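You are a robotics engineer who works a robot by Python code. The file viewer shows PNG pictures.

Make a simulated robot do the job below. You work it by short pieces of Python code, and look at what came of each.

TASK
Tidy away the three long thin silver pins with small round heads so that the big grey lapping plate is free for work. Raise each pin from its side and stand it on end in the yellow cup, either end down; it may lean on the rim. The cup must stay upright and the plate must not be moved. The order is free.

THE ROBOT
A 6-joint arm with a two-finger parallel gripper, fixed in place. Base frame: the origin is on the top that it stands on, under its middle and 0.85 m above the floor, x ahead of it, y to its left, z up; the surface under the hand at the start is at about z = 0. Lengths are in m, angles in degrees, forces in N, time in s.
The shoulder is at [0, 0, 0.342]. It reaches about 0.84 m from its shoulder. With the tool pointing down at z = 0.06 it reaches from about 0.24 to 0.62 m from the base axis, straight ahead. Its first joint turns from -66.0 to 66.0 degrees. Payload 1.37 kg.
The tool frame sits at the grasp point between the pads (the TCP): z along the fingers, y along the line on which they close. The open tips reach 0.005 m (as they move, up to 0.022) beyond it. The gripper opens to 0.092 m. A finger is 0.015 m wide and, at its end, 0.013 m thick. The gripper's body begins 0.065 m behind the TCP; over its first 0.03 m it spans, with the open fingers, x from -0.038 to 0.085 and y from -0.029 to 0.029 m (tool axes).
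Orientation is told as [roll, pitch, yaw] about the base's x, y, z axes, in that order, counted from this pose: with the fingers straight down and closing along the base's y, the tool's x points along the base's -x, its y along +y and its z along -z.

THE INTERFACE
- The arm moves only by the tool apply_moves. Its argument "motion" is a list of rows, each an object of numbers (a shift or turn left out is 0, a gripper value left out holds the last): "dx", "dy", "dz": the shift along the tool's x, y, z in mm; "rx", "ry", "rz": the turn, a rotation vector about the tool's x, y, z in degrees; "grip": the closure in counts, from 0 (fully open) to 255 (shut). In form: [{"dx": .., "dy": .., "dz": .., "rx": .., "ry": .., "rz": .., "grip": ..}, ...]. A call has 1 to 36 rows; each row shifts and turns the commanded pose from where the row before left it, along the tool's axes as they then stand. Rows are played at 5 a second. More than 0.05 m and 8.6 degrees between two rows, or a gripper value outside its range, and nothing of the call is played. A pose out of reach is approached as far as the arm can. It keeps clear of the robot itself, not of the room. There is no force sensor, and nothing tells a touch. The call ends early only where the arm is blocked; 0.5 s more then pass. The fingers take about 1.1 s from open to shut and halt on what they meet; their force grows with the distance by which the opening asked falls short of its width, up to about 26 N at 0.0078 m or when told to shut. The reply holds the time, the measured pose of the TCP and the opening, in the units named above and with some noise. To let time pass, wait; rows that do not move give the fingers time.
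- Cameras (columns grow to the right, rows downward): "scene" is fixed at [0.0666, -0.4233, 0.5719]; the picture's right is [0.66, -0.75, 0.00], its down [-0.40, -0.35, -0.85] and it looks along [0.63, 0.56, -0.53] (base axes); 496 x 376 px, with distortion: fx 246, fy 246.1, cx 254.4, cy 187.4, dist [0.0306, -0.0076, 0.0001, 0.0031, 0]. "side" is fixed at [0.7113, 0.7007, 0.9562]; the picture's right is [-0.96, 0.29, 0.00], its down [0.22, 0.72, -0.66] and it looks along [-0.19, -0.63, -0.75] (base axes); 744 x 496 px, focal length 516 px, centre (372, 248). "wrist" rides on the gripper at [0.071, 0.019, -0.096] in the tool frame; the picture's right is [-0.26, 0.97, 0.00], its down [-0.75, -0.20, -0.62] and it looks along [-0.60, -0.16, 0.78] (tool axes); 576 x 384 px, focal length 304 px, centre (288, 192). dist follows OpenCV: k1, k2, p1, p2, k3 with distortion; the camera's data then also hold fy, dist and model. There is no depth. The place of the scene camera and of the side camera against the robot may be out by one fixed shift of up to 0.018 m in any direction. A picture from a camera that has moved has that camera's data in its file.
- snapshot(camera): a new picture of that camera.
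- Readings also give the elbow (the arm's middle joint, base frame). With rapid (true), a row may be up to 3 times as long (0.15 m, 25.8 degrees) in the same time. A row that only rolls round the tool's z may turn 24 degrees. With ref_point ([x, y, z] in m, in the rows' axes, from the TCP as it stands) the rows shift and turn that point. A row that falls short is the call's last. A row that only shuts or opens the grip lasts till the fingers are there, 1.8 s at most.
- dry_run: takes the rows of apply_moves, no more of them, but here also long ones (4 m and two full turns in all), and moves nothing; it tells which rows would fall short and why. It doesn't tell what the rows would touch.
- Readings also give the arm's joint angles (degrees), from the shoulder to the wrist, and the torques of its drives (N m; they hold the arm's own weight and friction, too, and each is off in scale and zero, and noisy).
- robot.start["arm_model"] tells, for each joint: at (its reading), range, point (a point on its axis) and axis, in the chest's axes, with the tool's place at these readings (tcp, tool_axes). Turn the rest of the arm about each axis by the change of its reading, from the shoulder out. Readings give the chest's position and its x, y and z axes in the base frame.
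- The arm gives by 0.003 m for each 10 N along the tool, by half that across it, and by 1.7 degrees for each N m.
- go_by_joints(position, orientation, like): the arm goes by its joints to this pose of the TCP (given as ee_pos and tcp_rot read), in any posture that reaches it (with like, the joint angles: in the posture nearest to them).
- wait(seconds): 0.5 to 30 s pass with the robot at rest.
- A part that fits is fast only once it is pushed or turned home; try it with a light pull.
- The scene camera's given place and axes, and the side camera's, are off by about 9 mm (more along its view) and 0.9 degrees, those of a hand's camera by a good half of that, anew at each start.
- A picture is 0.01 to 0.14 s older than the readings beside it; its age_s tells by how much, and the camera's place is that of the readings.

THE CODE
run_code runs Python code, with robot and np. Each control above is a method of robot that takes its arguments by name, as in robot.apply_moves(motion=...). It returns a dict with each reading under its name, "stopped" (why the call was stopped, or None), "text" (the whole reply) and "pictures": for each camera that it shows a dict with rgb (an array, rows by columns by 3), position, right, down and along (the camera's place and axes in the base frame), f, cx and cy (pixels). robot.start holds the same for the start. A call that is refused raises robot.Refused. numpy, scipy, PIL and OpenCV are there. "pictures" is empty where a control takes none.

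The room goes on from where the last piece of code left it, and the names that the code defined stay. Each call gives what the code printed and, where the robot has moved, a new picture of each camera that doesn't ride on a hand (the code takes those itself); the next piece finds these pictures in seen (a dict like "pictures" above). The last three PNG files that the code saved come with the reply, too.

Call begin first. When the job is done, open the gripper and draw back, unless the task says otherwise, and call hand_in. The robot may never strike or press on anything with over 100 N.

Request:
begin()

```text
The code runs in /workdir/runs/start0.
t: 0.0
ee_pos: [0.2356, -0.2465, 0.3344]
tcp_rot: [0.0, 0.0, 0.0]
opening: 0.0919
joint angles: [46.3, 12.2, 0.0, 117.9, 0.0, 49.8, -46.3]
joint torques: [-0.41, -8.84, 0.22, -4.34, 0.03, -0.02, 0.05]
elbow: [0.0733, -0.0745, 0.6862]
chest position: [-0.0001, -0.0001, 0.3416]
chest axes: [[1.0, 0.0, 0.0], [0.0, 1.0, 0.0], [0.0, 0.0, 1.0]]
at 0 s; pictures: scene, side
```

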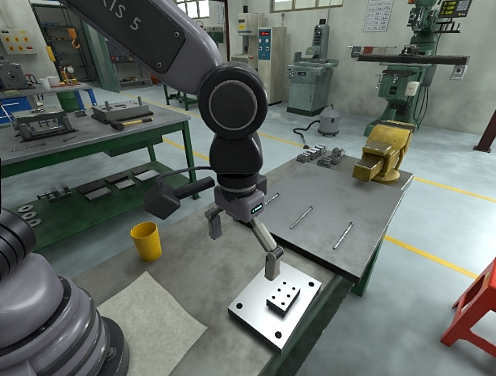

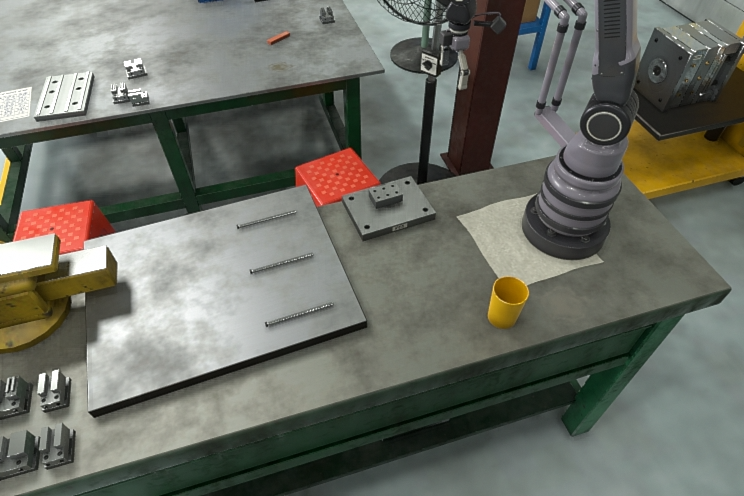

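```python
import json
from PIL import Image
print(robot.start.keys())
for k,v in robot.start.items():
    if k!='pictures': print(k, v)
for c,p in robot.start['pictures'].items():
    print(c,{k:v for k,v in p.items() if k!='rgb'})
def save(p,name,box=None,scale=2):
    im=Image.fromarray(np.asarray(p['rgb']).astype(np.uint8))
    if box: im=im.crop(box)
    im=im.resize((int(im.width*scale),int(im.height*scale)),Image.LANCZOS)
    im.save(name)
P0=robot.start['pictures']
save(P0['side'],'side.png',(200,150,560,360),4)
save(P0['scene'],'scene.png',(110,150,410,360),4)
r=robot.snapshot(camera='wrist')
print(r.keys()); 
w=r['pictures']['wrist']; print({k:v for k,v in w.items() if k!='rgb'})
save(w,'wrist.png')
```

```text
dict_keys(['stopped', 'text', 't', 'ee_pos', 'tcp_rot', 'opening', 'joint angles', 'joint torques', 'elbow', 'chest position', 'chest axes', 'pictures', 'arm_model'])
stopped None
text t: 0.0
ee_pos: [0.2356, -0.2465, 0.3344]
tcp_rot: [0.0, 0.0, 0.0]
opening: 0.0919
joint angles: [46.3, 12.2, 0.0, 117.9, 0.0, 49.8, -46.3]
joint torques: [-0.41, -8.84, 0.22, -4.34, 0.03, -0.02, 0.05]
elbow: [0.0733, -0.0745, 0.6862]
chest position: [-0.0001, -0.0001, 0.3416]
chest axes: [[1.0, 0.0, 0.0], [0.0, 1.0, 0.0], [0.0, 0.0, 1.0]]
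t 0.0
ee_pos [0.2356, -0.2465, 0.3344]
tcp_rot [0.0, 0.0, 0.0]
opening 0.0919
joint angles [46.3, 12.2, 0.0, 117.9, 0.0, 49.8, -46.3]
joint torques [-0.41, -8.84, 0.22, -4.34, 0.03, -0.02, 0.05]
elbow [0.0733, -0.0745, 0.6862]
chest position [-0.0001, -0.0001, 0.3416]
chest axes [[1.0, 0.0, 0.0], [0.0, 1.0, 0.0], [0.0, 0.0, 1.0]]
arm_model {'at': [46.32, 12.24, 0.0, 117.92, -0.01, 49.85, -46.32], 'range': [[-64.0, 64.0], [-84.0, 118.0], [0.0, 0.0], [2.0, 147.0], [-164.0, 164.0], [-115.0, 115.0], [-172.0, 172.0]], 'point': [[0.0, 0.0, -0.122], [0.0, 0.0, 0.0], [0.0157, -0.0165, 0.1051], [0.073, -0.0765, 0.3438], [0.1342, -0.1405, 0.309], [0.2353, -0.2463, 0.1855], [0.2353, -0.2463, 0.1175]], 'axis': [[0.0, 0.0, -1.0], [0.7232, 0.6907, 0.0], [0.0, 0.0, 0.0], [0.7232, 0.6907, 0.0], [0.5279, -0.5527, -0.6448], [0.7231, 0.6907, -0.0001], [-0.0001, 0.0, -1.0]], 'slides': [False, False, False, False, False, False, False], 'tcp': [0.2353, -0.2464, -0.0085], 'tool_axes': [[-1.0, 0.0, 0.0001], [0.0, 1.0, 0.0], [-0.0001, 0.0, -1.0]]}
scene {'position': array([ 0.0666, -0.4233,  0.5719]), 'right': array([ 0.6632, -0.7485,  0.    ]), 'down': array([-0.3979, -0.3526, -0.847 ]), 'along': array([ 0.6339,  0.5617, -0.5316]), 'f': 246.0, 'cx': 254.4, 'cy': 187.4, 'fy': 246.1, 'dist': array([ 0.0306, -0.0076,  0.0001,  0.0031,  0.    ]), 'model': 'radial', 'age_s': 0.024}
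wrist {'position': array([ 0.1647, -0.2251,  0.4291]), 'right': array([2.614e-01, 9.653e-01, 7.000e-04]), 'down': array([ 0.7543, -0.2047,  0.6239]), 'along': array([ 0.6024, -0.1626, -0.7815]), 'f': 304.5, 'cx': 288.0, 'cy': 192.0, 'age_s': 0.053}
side {'position': array([0.7113, 0.7007, 0.9562]), 'right': array([-0.9573,  0.2892,  0.    ]), 'down': array([ 0.2182,  0.7222, -0.6564]), 'along': array([-0.1898, -0.6284, -0.7544]), 'f': 516.0, 'cx': 372.0, 'cy': 248.0, 'age_s': 0.041}
dict_keys(['stopped', 'text', 'taken', 'pictures'])
{'position': array([ 0.1647, -0.2251,  0.4291]), 'right': array([2.614e-01, 9.653e-01, 7.000e-04]), 'down': array([ 0.7543, -0.2047,  0.6239]), 'along': array([ 0.6024, -0.1626, -0.7815]), 'f': 304.5, 'cx': 288.0, 'cy': 192.0, 'age_s': 0.053}
at 0 s; pictures: side.png, scene.png, wrist.png
```

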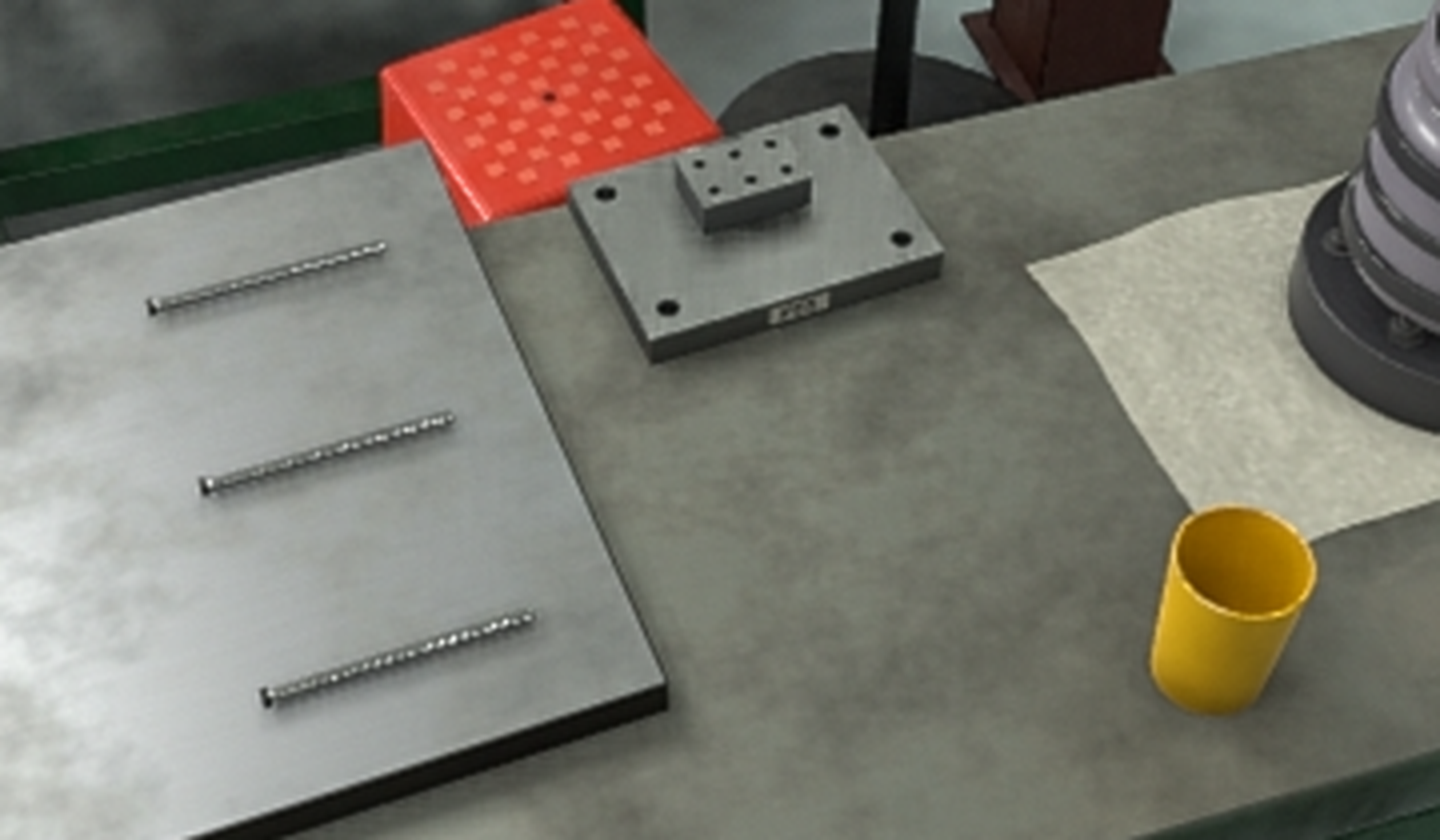

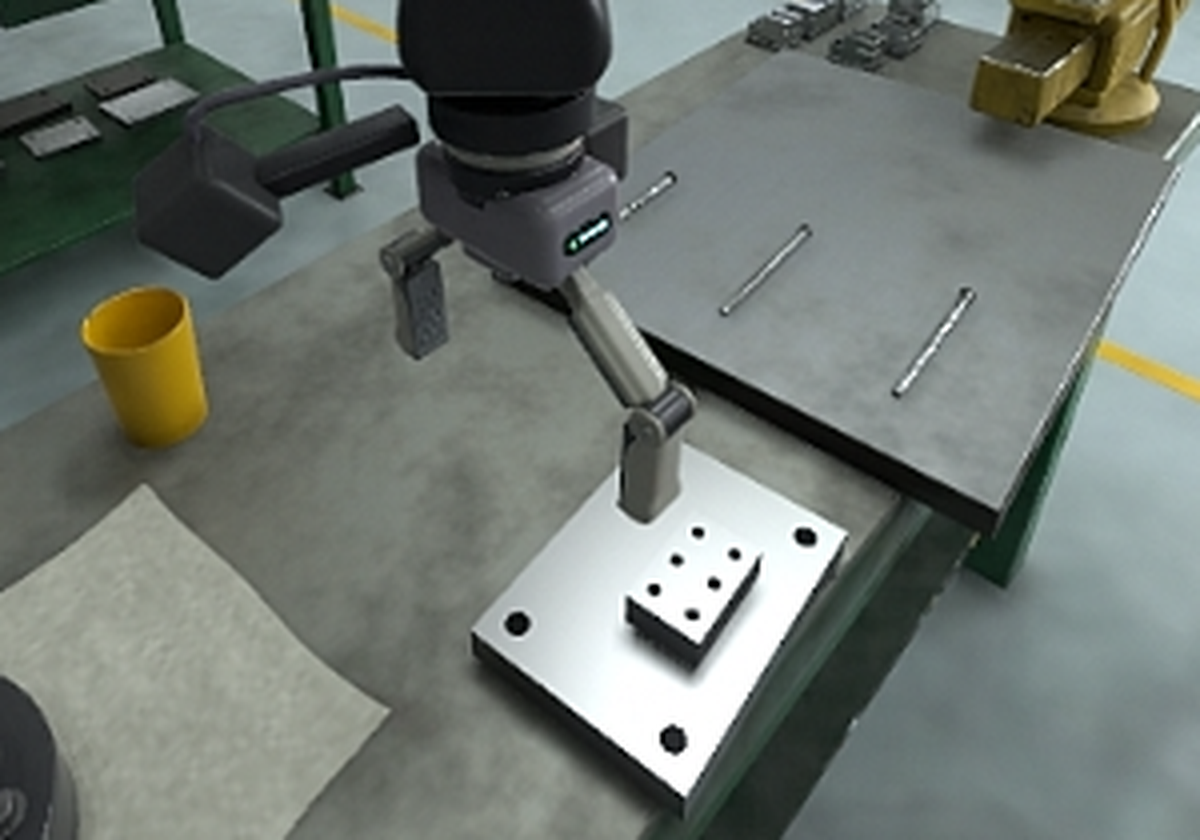

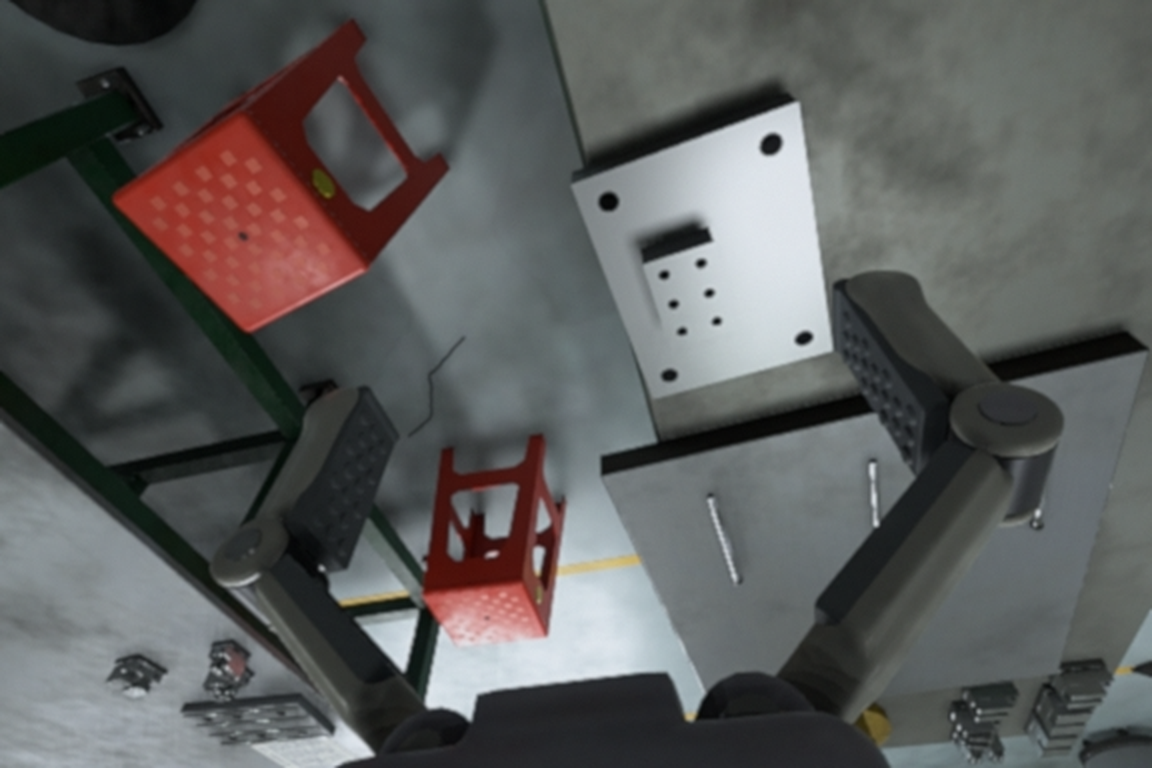

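```python
import cv2
from scipy.spatial.transform import Rotation as Rot
def ray(p,uv):
    u,v=uv
    fy=p.get('fy',p['f'])
    if 'dist' in p:
        K=np.array([[p['f'],0,p['cx']],[0,fy,p['cy']],[0,0,1]])
        x,y=cv2.undistortPoints(np.array([[[u,v]]],float),K,np.array(p['dist'],float))[0,0]
    else:
        x=(u-p['cx'])/p['f']; y=(v-p['cy'])/fy
    d=np.array(p['along'])+x*np.array(p['right'])+y*np.array(p['down'])
    return np.array(p['position']),d/np.linalg.norm(d)
def proj(p,X):
    d=np.array(X)-p['position']
    x=d@p['right']/(d@p['along']); y=d@p['down']/(d@p['along'])
    if 'dist' in p:
        k1,k2,p1,p2,k3=p['dist']; r2=x*x+y*y; s=1+k1*r2+k2*r2*r2
        x,y=x*s+2*p1*x*y+p2*(r2+2*x*x), y*s+p1*(r2+2*y*y)+2*p2*x*y
    return np.array([p['cx']+p['f']*x,p['cy']+p.get('fy',p['f'])*y])
def tri(obs):
    A=np.zeros((3,3));b=np.zeros(3);rs=[]
    for p,uv in obs:
        o,d=ray(p,uv);M=np.eye(3)-np.outer(d,d);A+=M;b+=M@o;rs.append((o,M))
    X=np.linalg.solve(A,b)
    return X.round(4),[round(float(np.linalg.norm(M@(X-o))),4) for o,M in rs]
def onz(p,uv,z):
    o,d=ray(p,uv);return (o+d*(z-o[2])/d[2]).round(4)
S=lambda x,y:(200+x/4,150+y/4); C=lambda x,y:(110+x/4,150+y/4)
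sd,sc=P0['side'],P0['scene']
for n,a,b in [('Ah',S(152,306),C(967,294)),('At',S(385,246),C(897,393)),('Bh',S(205,487),C(806,230)),('Bt',S(453,418),C(724,313)),('Ch',S(267,698),C(672,177)),
  ('plate corner',S(425,143),C(998,512)),('cuprim',S(1243,562),C(136,320)),('hole1',S(605,192),C(805,537)),('hole2',S(829,130),C(673,739)),('hole3',S(901,238),C(517,623)),('cloth',S(1028,267),C(390,712))]:
    print(n,tri([(sd,a),(sc,b)]))
print(onz(sd,S(533,617),0.025), onz(sd,S(1207,665),0.0))
```

```text
Ah (array([ 0.7739, -0.2414,  0.0201]), [0.0021, 0.0021])
At (array([ 0.6251, -0.2499,  0.0225]), [0.0014, 0.0014])
Bh (array([ 0.7638, -0.0914,  0.0179]), [0.0006, 0.0006])
Bt (array([ 0.6152, -0.1005,  0.019 ]), [0.0003, 0.0003])
Ch (array([0.7538, 0.0586, 0.015 ]), [0.001, 0.001])
plate corner (array([ 0.5788, -0.3461,  0.0147]), [0.0021, 0.0021])
cuprim (array([0.2547, 0.1734, 0.0901]), [0.0034, 0.0034])
hole1 (array([ 0.475 , -0.2619,  0.017 ]), [0.0029, 0.0029])
hole2 (array([ 0.315 , -0.274 ,  0.0203]), [0.0025, 0.0025])
hole3 (array([ 0.3054, -0.1647,  0.0196]), [0.0014, 0.0014])
cloth (array([ 0.2273, -0.1369, -0.0025]), [0.0002, 0.0002])
[0.6052 0.0565 0.025 ] [0.2547 0.1776 0.    ]
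at 0 s; pictures: none, as the robot has not moved
```

```python
R0=np.diag([-1.,1,-1])
def Rrpy(rpy): return Rot.from_euler('xyz',rpy,degrees=True).as_matrix()@R0
def rpyR(R): return Rot.from_matrix(R@R0.T).as_euler('xyz',degrees=True)
st={'p':np.array(robot.start['ee_pos']),'R':Rrpy(robot.start['tcp_rot']),'last':robot.start}
def rows_to(p0,R0_,p1,R1,step=0.04,astep=7.0,nmin=1):
    rv=Rot.from_matrix(R0_.T@R1).as_rotvec()
    n=max(nmin,int(np.ceil(np.linalg.norm(p1-p0)/step)),int(np.ceil(np.degrees(np.linalg.norm(rv))/astep)))
    rows=[];R=R0_.copy();dR=Rot.from_rotvec(rv/n).as_matrix()
    for i in range(n):
        d=R.T@((p1-p0)/n)*1000;a=np.degrees(rv/n)
        rows.append(dict(dx=float(d[0]),dy=float(d[1]),dz=float(d[2]),rx=float(a[0]),ry=float(a[1]),rz=float(a[2])))
        R=R@dR
    return rows
def show(r):
    print('t',r['t'],'pos',r['ee_pos'],'rot',r['tcp_rot'],'open',r['opening'],'q',r['joint angles'],'tau',r['joint torques'],'stopped',r['stopped'])
def move(p=None,R=None,step=0.04,astep=7.0,nmin=1,quiet=False):
    p=st['p'] if p is None else np.array(p,float); R=st['R'] if R is None else R
    rows=rows_to(st['p'],st['R'],p,R,step,astep,nmin)
    for i in range(0,len(rows),36):
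        r=robot.apply_moves(motion=rows[i:i+36]); st['last']=r
        if r['stopped']:
            print('STOPPED',r['text']); st['p']=np.array(r['ee_pos']); st['R']=Rrpy(r['tcp_rot']); raise RuntimeError('stopped')
    st['p']=p;st['R']=R
    if not quiet: show(r); print('  err mm',((np.array(r['ee_pos'])-p)*1000).round(1),'deg',np.degrees(Rot.from_matrix(Rrpy(r['tcp_rot'])@R.T).as_rotvec()).round(2))
    return r
def grip(g,quiet=False):
    r=robot.apply_moves(motion=[{'grip':g},{}]); st['last']=r
    if not quiet: show(r)
    return r
def snap(c='wrist'): return robot.snapshot(camera=c)['pictures'][c]
G={}
for g in (0,128,180,215,255):
    r=grip(g); G[g]=(r,snap('wrist'),snap('scene'))
print(r['text']); print(r['pictures'].keys())
def crop(p,box,scale):
    im=Image.fromarray(np.asarray(p['rgb']).astype(np.uint8)).crop(box)
    return im.resize((int(im.width*scale),int(im.height*scale)),Image.BICUBIC)
def hcat(ims,name):
    W=sum(i.width for i in ims);H=max(i.height for i in ims);o=Image.new('RGB',(W,H));x=0
    for i in ims:o.paste(i,(x,0));x+=i.width
    o.save(name)
hcat([crop(G[g][2],(200,190,290,300),5) for g in (0,180,255)],'a.png')
hcat([crop(G[g][1],(200,100,400,384),3) for g in (180,215,255)],'b.png')
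```

```text
t 0.8 pos [0.2355, -0.2465, 0.3344] rot [0.0, 0.0, 0.0] open 0.0919 q [46.3, 12.2, 0.0, 117.9, 0.0, 49.8, -46.3] tau [-0.45, -8.63, 0.19, -4.19, 0.05, 0.03, 0.04] stopped None
t 1.9 pos [0.2356, -0.2465, 0.3344] rot [0.0, 0.0, 0.0] open 0.0461 q [46.3, 12.2, 0.0, 117.9, 0.0, 49.8, -46.3] tau [-0.18, -8.73, 0.21, -4.06, 0.07, -0.01, 0.04] stopped None
t 3.0 pos [0.2355, -0.2465, 0.3344] rot [0.0, 0.0, 0.0] open 0.0272 q [46.3, 12.2, 0.0, 117.9, 0.0, 49.8, -46.3] tau [-0.07, -8.56, 0.11, -4.03, 0.07, 0.0, 0.05] stopped None
t 3.8 pos [0.2355, -0.2465, 0.3344] rot [0.0, 0.0, 0.0] open 0.0142 q [46.3, 12.2, 0.0, 117.9, 0.0, 49.8, -46.3] tau [-0.15, -8.67, 0.31, -4.16, 0.08, 0.02, 0.01] stopped None
t 4.5 pos [0.2356, -0.2465, 0.3344] rot [0.0, 0.0, 0.0] open 0.0001 q [46.3, 12.2, 0.0, 117.9, 0.0, 49.8, -46.3] tau [-0.13, -8.43, 0.23, -4.36, 0.06, 0.01, 0.03] stopped None
t: 4.5
ee_pos: [0.2356, -0.2465, 0.3344]
tcp_rot: [0.0, 0.0, 0.0]
opening: 0.0001
joint angles: [46.3, 12.2, 0.0, 117.9, 0.0, 49.8, -46.3]
joint torques: [-0.13, -8.43, 0.23, -4.36, 0.06, 0.01, 0.03]
elbow: [0.0733, -0.0745, 0.6862]
joints allow a turn about the tool's z of: [220.0, -120.0]
chest position: [-0.0001, -0.0001, 0.3416]
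chest axes: [[1.0, 0.0, 0.0], [0.0, 1.0, 0.0], [0.0, 0.0, 1.0]]
dict_keys([])
at 5 s; pictures: scene, side, a.png, b.png
```

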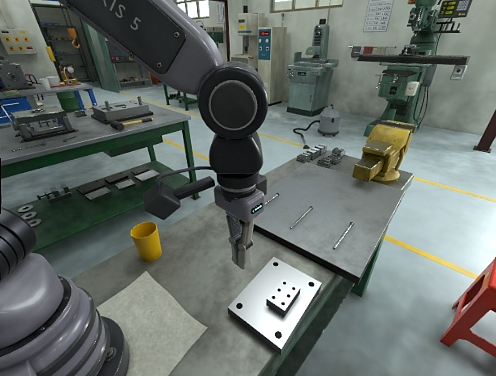

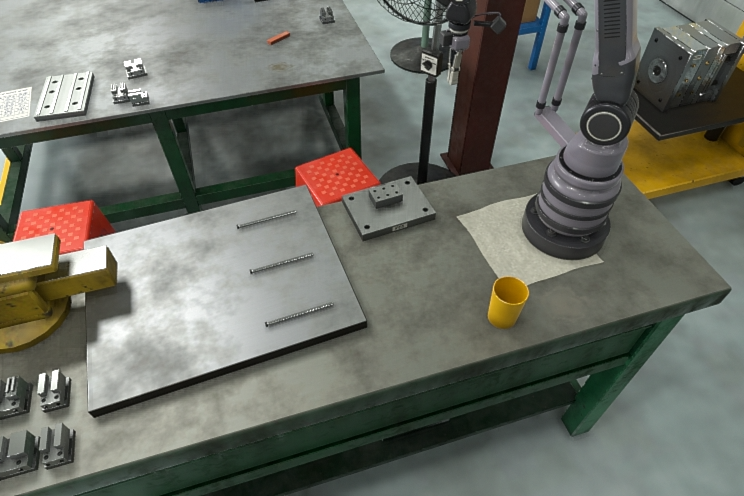

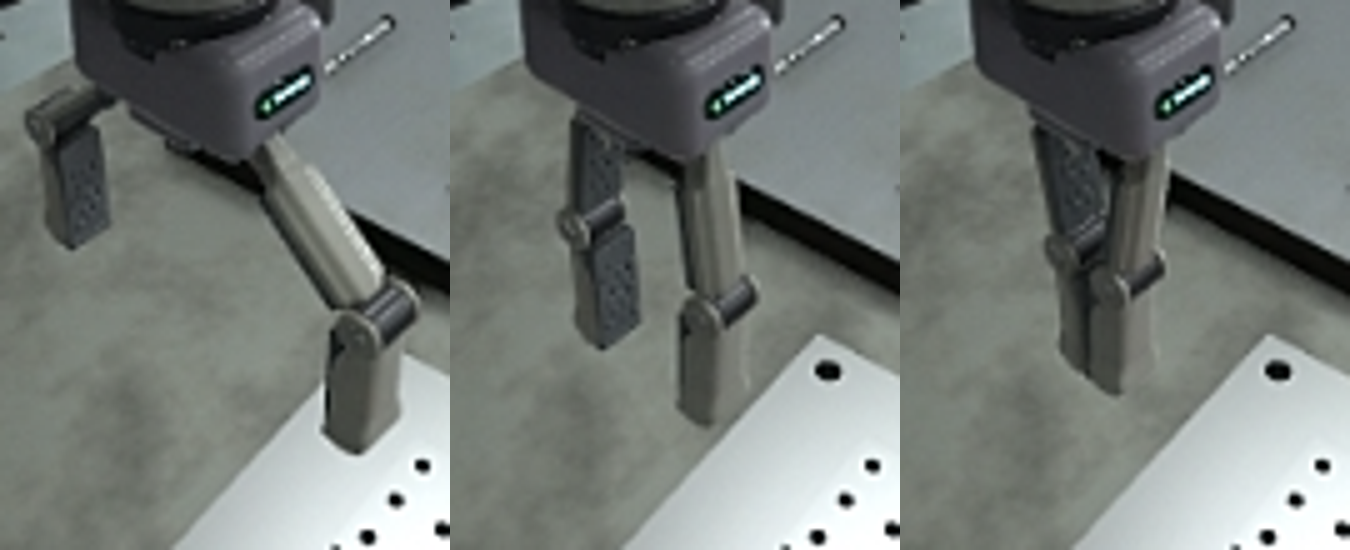

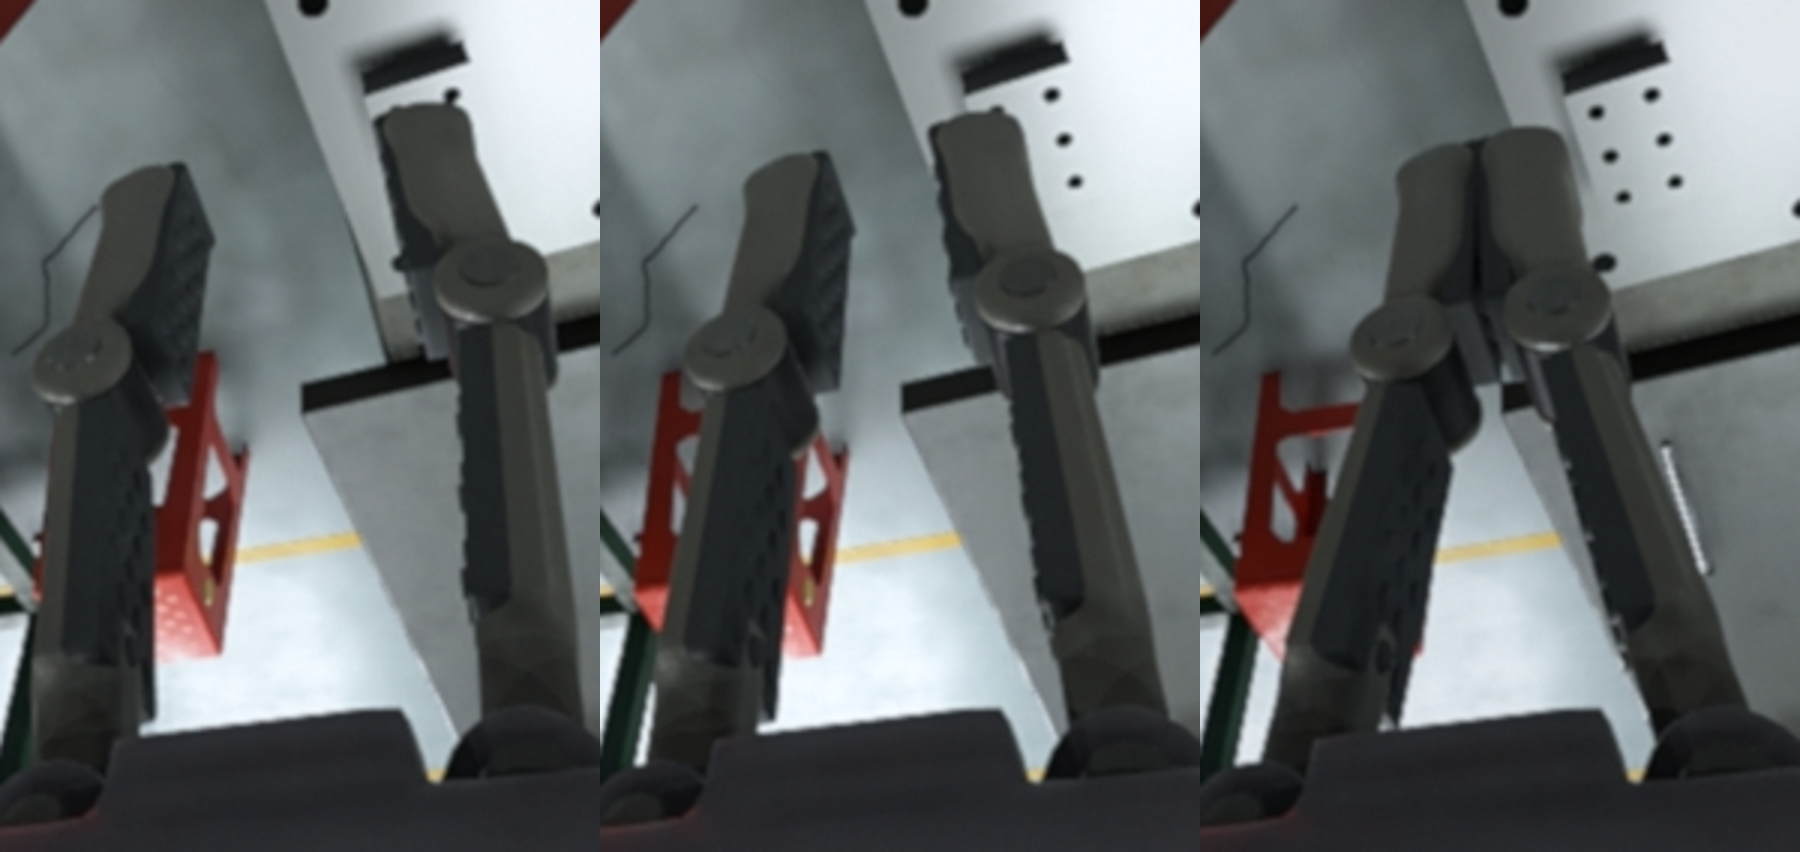

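```python
from scipy.optimize import least_squares
am=robot.start['arm_model']; chest=np.array([0,0,0.3422])
AT=np.array(am['at']);PT=np.array(am['point']);AX=np.array(am['axis']);RG=np.array(am['range'])
def fk(q,allp=False):
    R=np.eye(3);t=np.zeros(3);pts=[]
    for i in range(7):
        pts.append(R@PT[i]+t+chest)
        if i==2: continue
        Ri=Rot.from_rotvec(AX[i]/np.linalg.norm(AX[i])*np.radians(q[i]-AT[i])).as_matrix()
        t=R@(PT[i]-Ri@PT[i])+t;R=R@Ri
    p=R@np.array(am['tcp'])+t+chest;Rt=R@np.array(am['tool_axes']).T
    return (p,Rt,pts) if allp else (p,Rt)
idx=[0,1,3,4,5,6]
def ik(p,R,q0=None):
    q0=np.array(st['last']['joint angles'] if q0 is None else q0,float)
    def f(x):
        q=np.zeros(7);q[idx]=x;pp,RR=fk(q)
        return np.r_[(pp-p)*1000,np.degrees(Rot.from_matrix(RR@R.T).as_rotvec())]
    s=least_squares(f,np.clip(q0[idx],RG[idx,0]+.01,RG[idx,1]-.01),bounds=(RG[idx,0],RG[idx,1]))
    q=np.zeros(7);q[idx]=s.x
    return q.round(1),round(float(np.linalg.norm(s.fun)),2)
def tipTCP(tip,R): return np.array(tip)-R[:,2]*0.022
for n,tip in [('A',[0.66,-0.248,0.024]),('B',[0.65,-0.098,0.024]),('C',[0.64,0.052,0.024])]:
    for th in (5,10,15,20,25,30):
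        R=Rrpy([0,-th,3.5]); print(n,th,ik(tipTCP(tip,R),R,[0,60,0,40,0,60,0]))
crop(seen['side'],(430,0,744,340),3.5).save('a.png')
crop(seen['scene'],(0,0,300,376),3).save('b.png')
```

```text
A 5 (array([ 21.2,  95.2,   0. ,  11. ,   2.3,  54.1, -25.4]), 15.94)
A 10 (array([ 21.8,  95.3,   0. ,  11. ,   4.8,  54.1, -27.1]), 11.15)
A 15 (array([ 22.5,  95.4,   0. ,  11. ,   7.6,  54.1, -29. ]), 6.43)
A 20 (array([ 23.3,  95.6,   0. ,  11. ,  10.8,  54.1, -31.5]), 1.8)
A 25 (array([ 24. ,  88.1,   0. ,  29.5,  17.3,  41.2, -38.4]), 0.0)
A 30 (array([ 24.8,  84.3,   0. ,  40.6,  27.3,  31. , -48.8]), 0.0)
B 5 (array([  8.9,  94.4,   0. ,  11. ,   1.1,  68.5, -12.8]), 1.23)
B 10 (array([  9.3,  84.4,   0. ,  34.6,   2.8,  51.2, -14.4]), 0.0)
B 15 (array([  9.7,  79.8,   0. ,  46.6,   5.4,  39. , -16.9]), 0.0)
B 20 (array([ 10.1,  77. ,   0. ,  55.2,   9.6,  28.7, -21.3]), 0.0)
B 25 (array([ 10.5,  75.1,   0. ,  62. ,  17.8,  19.5, -29.6]), 0.0)
B 30 (array([ 10.9,  73.9,   0. ,  67.5,  37.7,  11.7, -49.7]), 0.0)
C 5 (array([-4.7, 85. ,  0. , 32.6, -0.1, 57.3,  1.2]), 0.0)
C 10 (array([-4.7, 79.7,  0. , 46. , -0.3, 44.3,  1.4]), 0.0)
C 15 (array([-4.8, 76.4,  0. , 55.3, -0.6, 33.4,  1.7]), 0.0)
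C 20 (array([-4.8, 74.1,  0. , 62.6, -1.1, 23.3,  2.2]), 0.0)
C 25 (array([-4.8, 72.6,  0. , 68.8, -2.4, 13.7,  3.5]), 0.0)
C 30 (array([-4.9, 71.7,  0. , 73.9, -8.9,  4.5, 10. ]), 0.0)
at 5 s; pictures: a.png, b.png
```

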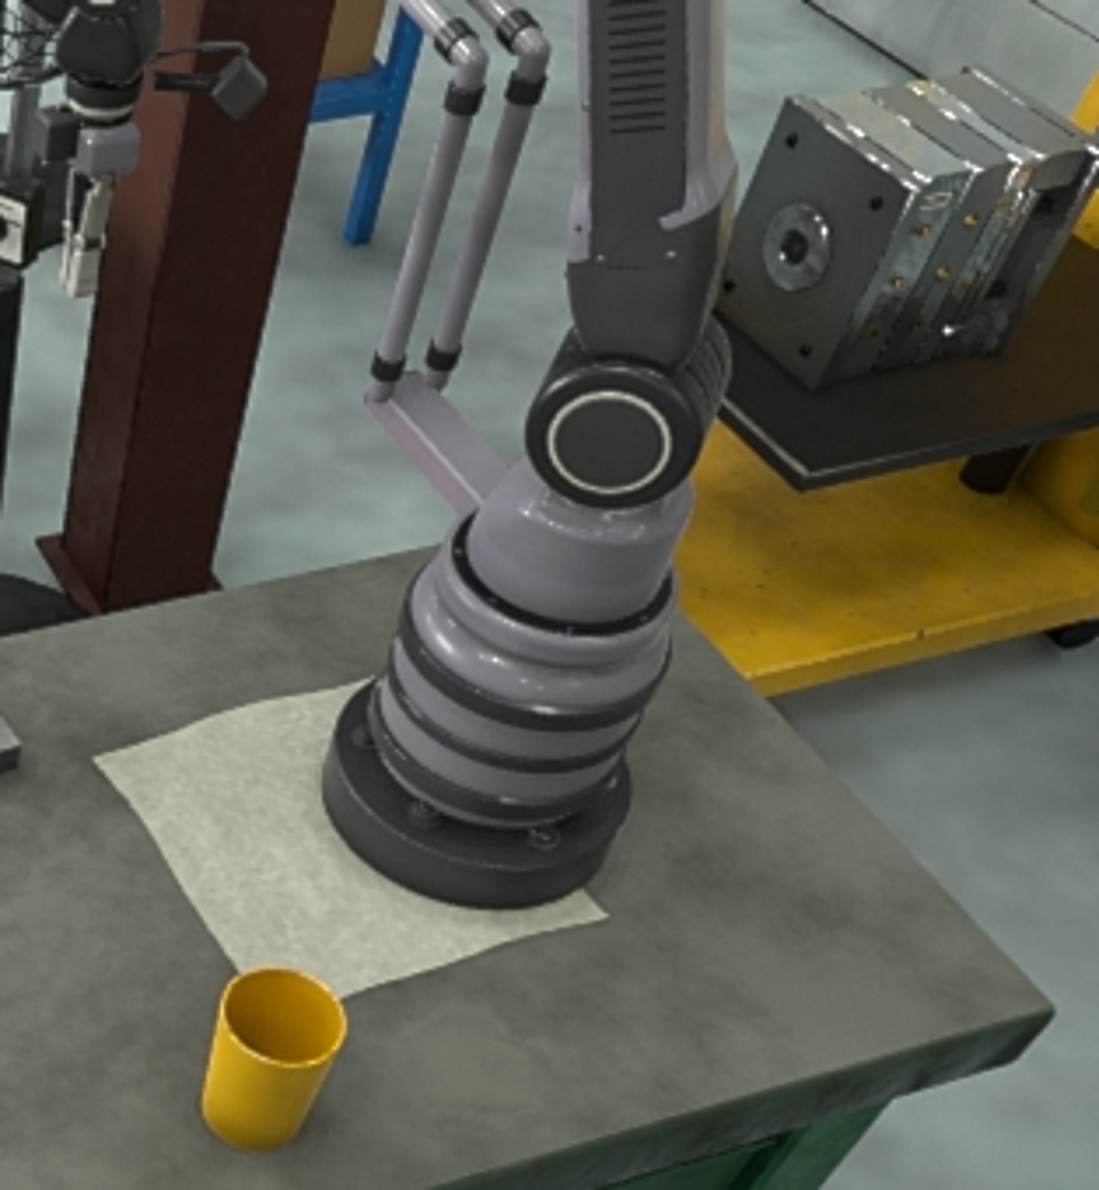

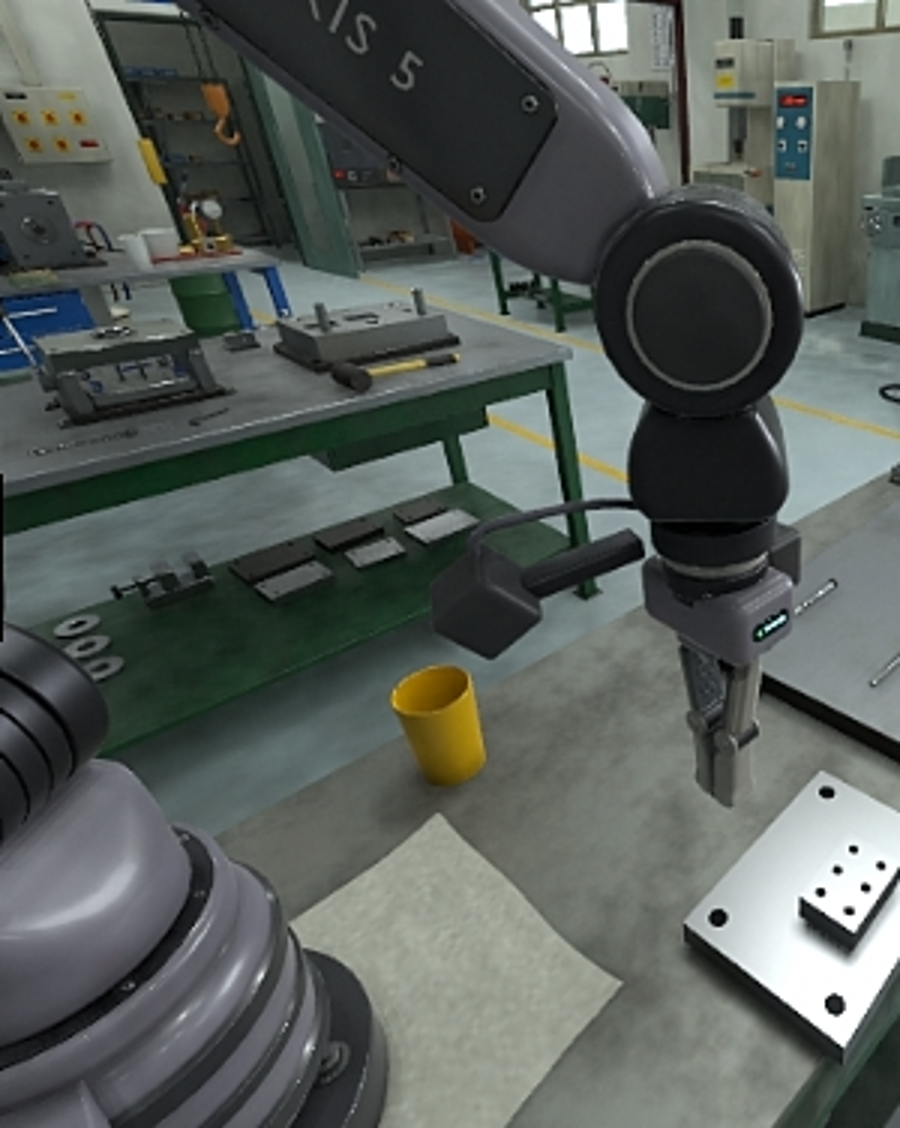

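```python
w0=robot.start['pictures']['wrist']; Rs=Rrpy(robot.start['tcp_rot']); ps=np.array(robot.start['ee_pos'])
camP=Rs.T@(w0['position']-ps); camR=Rs.T@np.c_[w0['right'],w0['down'],w0['along']]
print(camP,camR)
def lookpose(target,rpy,dist,uv=(288,130)):
    R=Rrpy(rpy); d=camR@np.array([(uv[0]-288)/304.5,(uv[1]-192)/304.5,1]); d/=np.linalg.norm(d)
    return np.array(target)-R@(camP+d*dist),R
tgt=[0.39,-0.215,0.02]
views=[]
for rpy,dist,uv in [([0,0,0],0.30,(288,100)),([0,25,0],0.28,(288,110)),([0,15,-60],0.28,(288,110)),([0,15,-115],0.28,(288,110)),([0,15,50],0.28,(288,110)),([0,15,90],0.28,(288,110)),([-15,10,0],0.26,(288,110))]:
    p,R=lookpose(tgt,rpy,dist,uv); print(rpy,p.round(3),ik(p,R)); views.append((p,R))
```

```text
[ 0.0709  0.0214 -0.0947] [[-2.614e-01 -7.543e-01 -6.024e-01]
 [ 9.653e-01 -2.047e-01 -1.626e-01]
 [-7.000e-04 -6.239e-01  7.815e-01]]
[0, 0, 0] [ 0.353 -0.207  0.204] (array([ 30.4,  35.1,   0. , 112. ,  -0. ,  32.9, -30.4]), 0.0)
[0, 25, 0] [ 0.425 -0.207  0.182] (array([ 22.2,  55.9,   0. ,  74.7,  -9.6,  73.1, -17.5]), 0.0)
[0, 15, -60] [ 0.4   -0.216  0.186] (array([31.5, 47.7,  0. , 89.9,  8.6, 56. , 22.9]), 0.0)
[0, 15, -115] [ 0.394 -0.224  0.186] (array([ 35.8,  43.4,   0. , 100.1,  22.5,  41.6,  61.6]), 0.0)
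[0, 15, 50] [ 0.388 -0.205  0.186] (array([ 21.7,  42.5,   0. , 102.2, -21.5,  42.1, -54.8]), 0.0)
[0, 15, 90] [ 0.382 -0.209  0.186] (array([ 22.5,  38.7,   0. , 111.6, -31.3,  27.4, -84.9]), 0.0)
[-15, 10, 0] [ 0.385 -0.172  0.16 ] (array([ 16.3,  44.4,   0. , 106.8, -28.9,  37.7,   6.7]), 0.0)
at 5 s; pictures: none, as the robot has not moved
```

```python
V=[]
def take():
    r=st['last']; w=snap('wrist'); w['tp']=np.array(r['ee_pos']); w['tR']=Rrpy(r['tcp_rot']); w['open']=r['opening']; V.append(w); return w
grip(0,quiet=True)
for i in (0,6,1,2,3,4,5):
    p,R=views[i]
    if i==4: move(*views[1],quiet=True)
    move(p,R); st['last']=robot.wait(seconds=0.5); take()
def grid(ims,name,nc):
    w=max(i.width for i in ims);h=max(i.height for i in ims);nr=(len(ims)+nc-1)//nc
    o=Image.new('RGB',(w*nc,h*nr))
    for k,i in enumerate(ims):o.paste(i,((k%nc)*w,(k//nc)*h))
    o.save(name)
grid([crop(w,(0,0,576,384),1) for w in V],'a.png',3)
```

```text
t 7.9 pos [0.3535, -0.2063, 0.2016] rot [0.0, 0.0, 0.0] open 0.0918 q [30.4, 35.3, 0.0, 112.2, -0.1, 32.6, -30.3] tau [0.13, -13.61, 0.22, -3.51, 0.22, 0.09, 0.0] stopped None
  err mm [ 0.1  1.2 -2.3] deg [0. 0. 0.]
t 9.5 pos [0.3844, -0.1723, 0.159] rot [-14.9, 10.0, 0.2] open 0.0918 q [16.3, 44.6, 0.0, 106.6, -28.7, 37.8, 6.4] tau [-0.39, -14.19, 0.32, -3.02, -0.01, 0.15, 0.01] stopped None
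  err mm [-0.6  0.1 -1.3] deg [0.1  0.   0.18]
t 11.2 pos [0.4241, -0.2071, 0.1819] rot [0.1, 25.0, -0.1] open 0.0918 q [22.3, 55.9, 0.0, 74.6, -9.5, 73.1, -17.5] tau [-0.21, -17.57, 0.1, -3.71, 0.07, 0.16, 0.03] stopped None
  err mm [-0.8  0.2 -0.6] deg [ 0.09 -0.   -0.14]
t 13.9 pos [0.3999, -0.2172, 0.1858] rot [0.0, 15.1, -60.0] open 0.0918 q [31.5, 47.8, 0.0, 89.7, 8.6, 56.1, 22.8] tau [-0.16, -16.05, 0.17, -4.03, 0.22, 0.21, 0.11] stopped None
  err mm [ 0.2 -0.7 -0.3] deg [0.09 0.05 0.  ]
t 16.4 pos [0.3928, -0.2246, 0.185] rot [0.1, 14.9, -115.1] open 0.0918 q [35.8, 43.4, 0.0, 100.4, 22.7, 41.0, 61.5] tau [-0.53, -15.17, 0.14, -3.12, 0.27, 0.03, 0.03] stopped None
  err mm [-1.5 -0.8 -1.1] deg [-0.13 -0.05 -0.13]
t 22.6 pos [0.3879, -0.2061, 0.1841] rot [0.2, 15.2, 50.1] open 0.0918 q [21.6, 42.7, 0.0, 102.0, -21.6, 42.4, -54.7] tau [0.12, -14.69, 0.11, -3.75, 0.0, 0.16, 0.03] stopped None
  err mm [-0.2 -0.7 -2. ] deg [-0.03  0.28  0.05]
t 24.7 pos [0.3824, -0.2092, 0.1844] rot [0.0, 15.0, 90.3] open 0.0918 q [22.5, 38.8, 0.0, 111.6, -31.4, 27.3, -85.2] tau [-0.19, -14.28, 0.38, -3.2, 0.04, -0.06, 0.07] stopped None
  err mm [ 0.1 -0.3 -1.7] deg [0.  0.  0.3]
at 25 s; pictures: scene, side, a.png
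```

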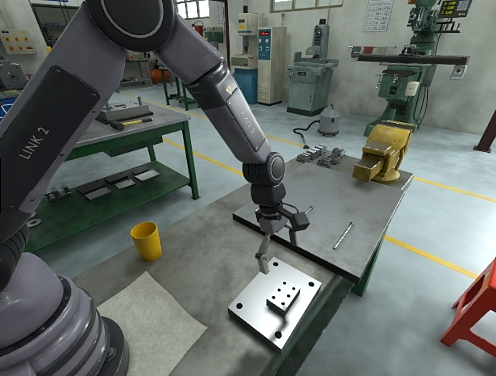

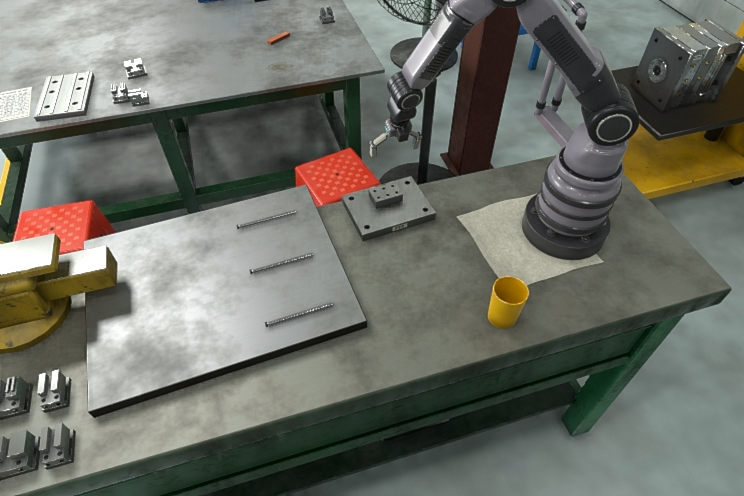

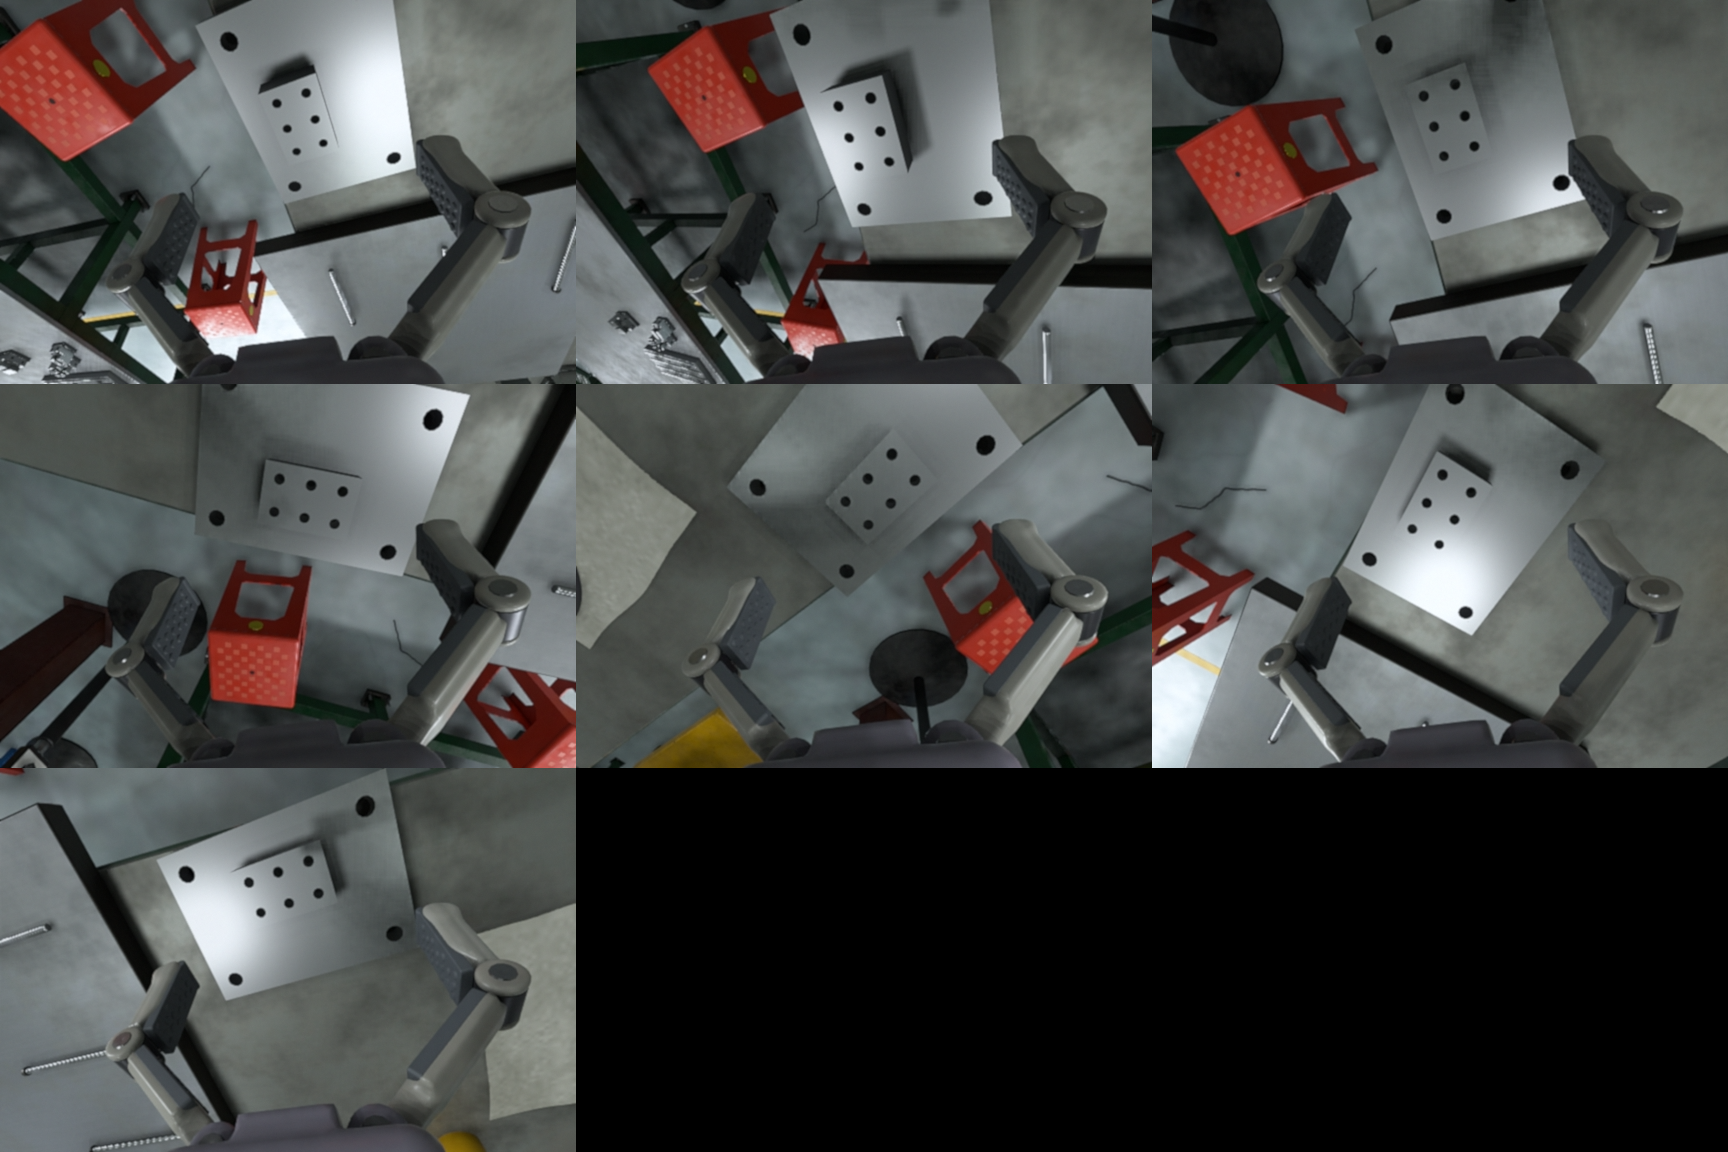

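```python
for w in V:
    Rc=np.c_[w['right'],w['down'],w['along']]
    print((w['tR'].T@(w['position']-w['tp'])).round(4), np.degrees(Rot.from_matrix(camR.T@w['tR'].T@Rc).as_rotvec()).round(2), w['age_s'])
def blob(w,uv,rad):
    g=cv2.cvtColor(np.asarray(w['rgb']).astype(np.uint8),cv2.COLOR_RGB2GRAY).astype(float)
    u,v=uv
    for it in range(4):
        x0,y0=int(round(u))-rad,int(round(v))-rad
        if x0<0 or y0<0 or x0+2*rad+1>g.shape[1] or y0+2*rad+1>g.shape[0]: return None
        s=g[y0:y0+2*rad+1,x0:x0+2*rad+1]; yy,xx=np.mgrid[0:2*rad+1,0:2*rad+1]
        m=(xx-rad)**2+(yy-rad)**2<=rad*rad
        hi=np.percentile(s[m],70);lo=np.percentile(s[m],8)
        wt=np.clip(((hi+lo)/2+0.15*(hi-lo)-s)/(0.3*(hi-lo)+1e-6),0,1)*m
        u=x0+(wt*xx).sum()/wt.sum();v=y0+(wt*yy).sum()/wt.sum()
    return np.array([u,v])
man={0:[(229,41),None,(394,158),(294,186),(277,103),(306,93),(287,128),(315,119),(296,151),(323,143)],
 1:[(225,34),None,(407,198),(288,209),(262,106),(294,98),(273,137),(304,131),(283,166),(313,161)],
 2:[(232,44),None,(409,183),(292,216),(271,96),(303,84),(282,126),(313,116),(292,156),(322,146)],
 3:[(216,134),None,(433,35),(388,168),(274,127),(279,95),(304,134),(311,101),(334,140),(342,107)],
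 4:[(271,187),(181,103),None,(409,61),(292,140),(269,117),(315,119),(292,94),(339,96),(315,70)],
 5:[None,(418,85),(313,228),(217,175),(290,91),(319,108),(275,119),(302,135),(260,145),(287,160)],
 6:[(365,38),(394,165),(235,211),(186,106),(308,93),(318,125),(278,104),(289,135),(249,114),(261,144)]}
OB=[]
for k,l in man.items():
    for j,uv in enumerate(l):
        if uv is None: continue
        b=blob(V[k],uv,14 if j<4 else 9)
        if b is not None: OB.append((k,j,b))
X0=np.array([tri([(V[k],b) for k,jj,b in OB if jj==j])[0] for j in range(10)]); print(X0)
def corr(w,x,off=0.0):
    Rc=np.c_[w['right'],w['down'],w['along']]
    Rn=Rc@Rot.from_rotvec(x[3:6]).as_matrix(); o=dict(w)
    o['position']=w['position']+Rc@camR.T@x[:3]; o['right'],o['down'],o['along']=Rn.T
    if len(x)>6: o['f']=w['f']*(1+x[6])
    return o
for nf in (6,7):
    def res(x):
        X=x[nf:].reshape(-1,3); cs=[corr(w,x[:nf]) for w in V]
        return np.concatenate([proj(cs[k],X[j])-b for k,j,b in OB])
    x0=np.r_[np.zeros(nf),X0.ravel()]; print('rms0',np.sqrt(np.mean(res(x0)**2)))
    s=least_squares(res,x0); print('rms',np.sqrt(np.mean(s.fun**2)),s.x[:3]*1000,np.degrees(s.x[3:6]),s.x[6:nf]); print(s.x[nf:].reshape(-1,3).round(4))
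    print('sd',np.sqrt(np.diag(np.linalg.inv(s.jac.T@s.jac)))[:nf+3]*np.sqrt(np.mean(s.fun**2))*1000)
    if nf==6: HE=s.x[:6].copy(); XH=s.x[6:].reshape(-1,3)
```

```text
[ 0.0705  0.0193 -0.0966] [-0.04 -0.11  0.  ] 0.039
[ 0.0695  0.0211 -0.0951] [-0.16 -0.12 -0.08] 0.05
[ 0.0689  0.0189 -0.0954] [-0.08 -0.03  0.01] 0.043
[ 0.0728  0.0205 -0.0958] [-0.02 -0.1   0.03] 0.032
[ 0.0733  0.0208 -0.0944] [-0.08  0.03  0.05] 0.055
[ 0.0701  0.0195 -0.0976] [-0.03 -0.06  0.02] 0.03
[ 0.0703  0.0185 -0.0949] [-0.1   0.06 -0.05] 0.055
[[ 0.3264 -0.2542  0.0187]
 [ 0.3123 -0.1425  0.0169]
 [ 0.4767 -0.1263  0.0224]
 [ 0.4887 -0.2393  0.0187]
 [ 0.3779 -0.2266  0.0451]
 [ 0.3755 -0.2002  0.0453]
 [ 0.4033 -0.2243  0.0451]
 [ 0.4009 -0.1979  0.0453]
 [ 0.4287 -0.222   0.045 ]
 [ 0.4263 -0.1956  0.0452]]
rms0 3.640455773362094
rms 0.4697831876613988 [ 11.43568476   2.97223843 -26.36906172] [ 0.03650426 -1.57565064  1.59272304] []
[[ 0.3169 -0.2571  0.0234]
 [ 0.31   -0.1346  0.0222]
 [ 0.4879 -0.1249  0.024 ]
 [ 0.4948 -0.2479  0.0232]
 [ 0.3747 -0.2297  0.0509]
 [ 0.3732 -0.2007  0.0508]
 [ 0.4026 -0.2282  0.0509]
 [ 0.4011 -0.1992  0.0507]
 [ 0.4304 -0.2267  0.0509]
 [ 0.4289 -0.1978  0.0507]]
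sd [ 2.39861559  1.0767848   4.23658139  3.51636818  6.12043336 12.04099101
  1.27729599  1.25188723  0.77639391]
rms0 3.640455773362094
rms 0.46586040681943697 [  8.78836313   2.06083572 -22.16708842] [ 0.00232923 -1.54880877  1.56824852] [-0.01526218]
[[ 0.3172 -0.257   0.0235]
 [ 0.31   -0.1347  0.0217]
 [ 0.4875 -0.125   0.0241]
 [ 0.4947 -0.2478  0.023 ]
 [ 0.3748 -0.2296  0.0507]
 [ 0.3733 -0.2007  0.0507]
 [ 0.4025 -0.2281  0.0507]
 [ 0.401  -0.1993  0.0506]
 [ 0.4303 -0.2266  0.0507]
 [ 0.4288 -0.1978  0.0506]]
sd [ 2.88803369  1.20763175  4.96010709  3.48983553  6.07878064 11.93910355
 10.20938872  1.26928476  1.23891508  0.77349211]
at 25 s; pictures: none, as the robot has not moved
```

```python
tgt=[0.40,-0.205,0.03]
views2=[]
for rpy,dist,uv in [([0,15,60],0.42,(288,170)),([0,10,0],0.42,(130,90)),([0,10,0],0.40,(420,60)),([0,15,0],0.21,(288,150)),([0,-10,0],0.26,(288,190))]:
    p,R=lookpose(tgt,rpy,dist,uv); print(rpy,p.round(3),ik(p,R)); views2.append((p,R))
```

```text
[0, 15, 60] [ 0.321 -0.261  0.314] (array([ 32.2,  23.8,   0. , 105.9, -19.3,  51.4, -79.9]), 0.0)
[0, 10, 0] [ 0.44  -0.014  0.286] (array([ 1.7, 34.6,  0. , 91.8, -0.3, 63.6, -1.5]), 0.0)
[0, 10, 0] [ 0.385 -0.344  0.301] (array([ 39.4,  44.3,   0. ,  69.6,  -6.6,  74. , -37.1]), 0.0)
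[0, 15, 0] [ 0.391 -0.198  0.121] (array([ 24.2,  53.6,   0. ,  94. ,  -8.4,  46.4, -17.7]), 0.0)
[0, -10, 0] [ 0.298 -0.184  0.123] (array([  34.9,   41.5,    0. ,  132.1,  107.2,    6. , -141.8]), 0.0)
at 25 s; pictures: none, as the robot has not moved
```

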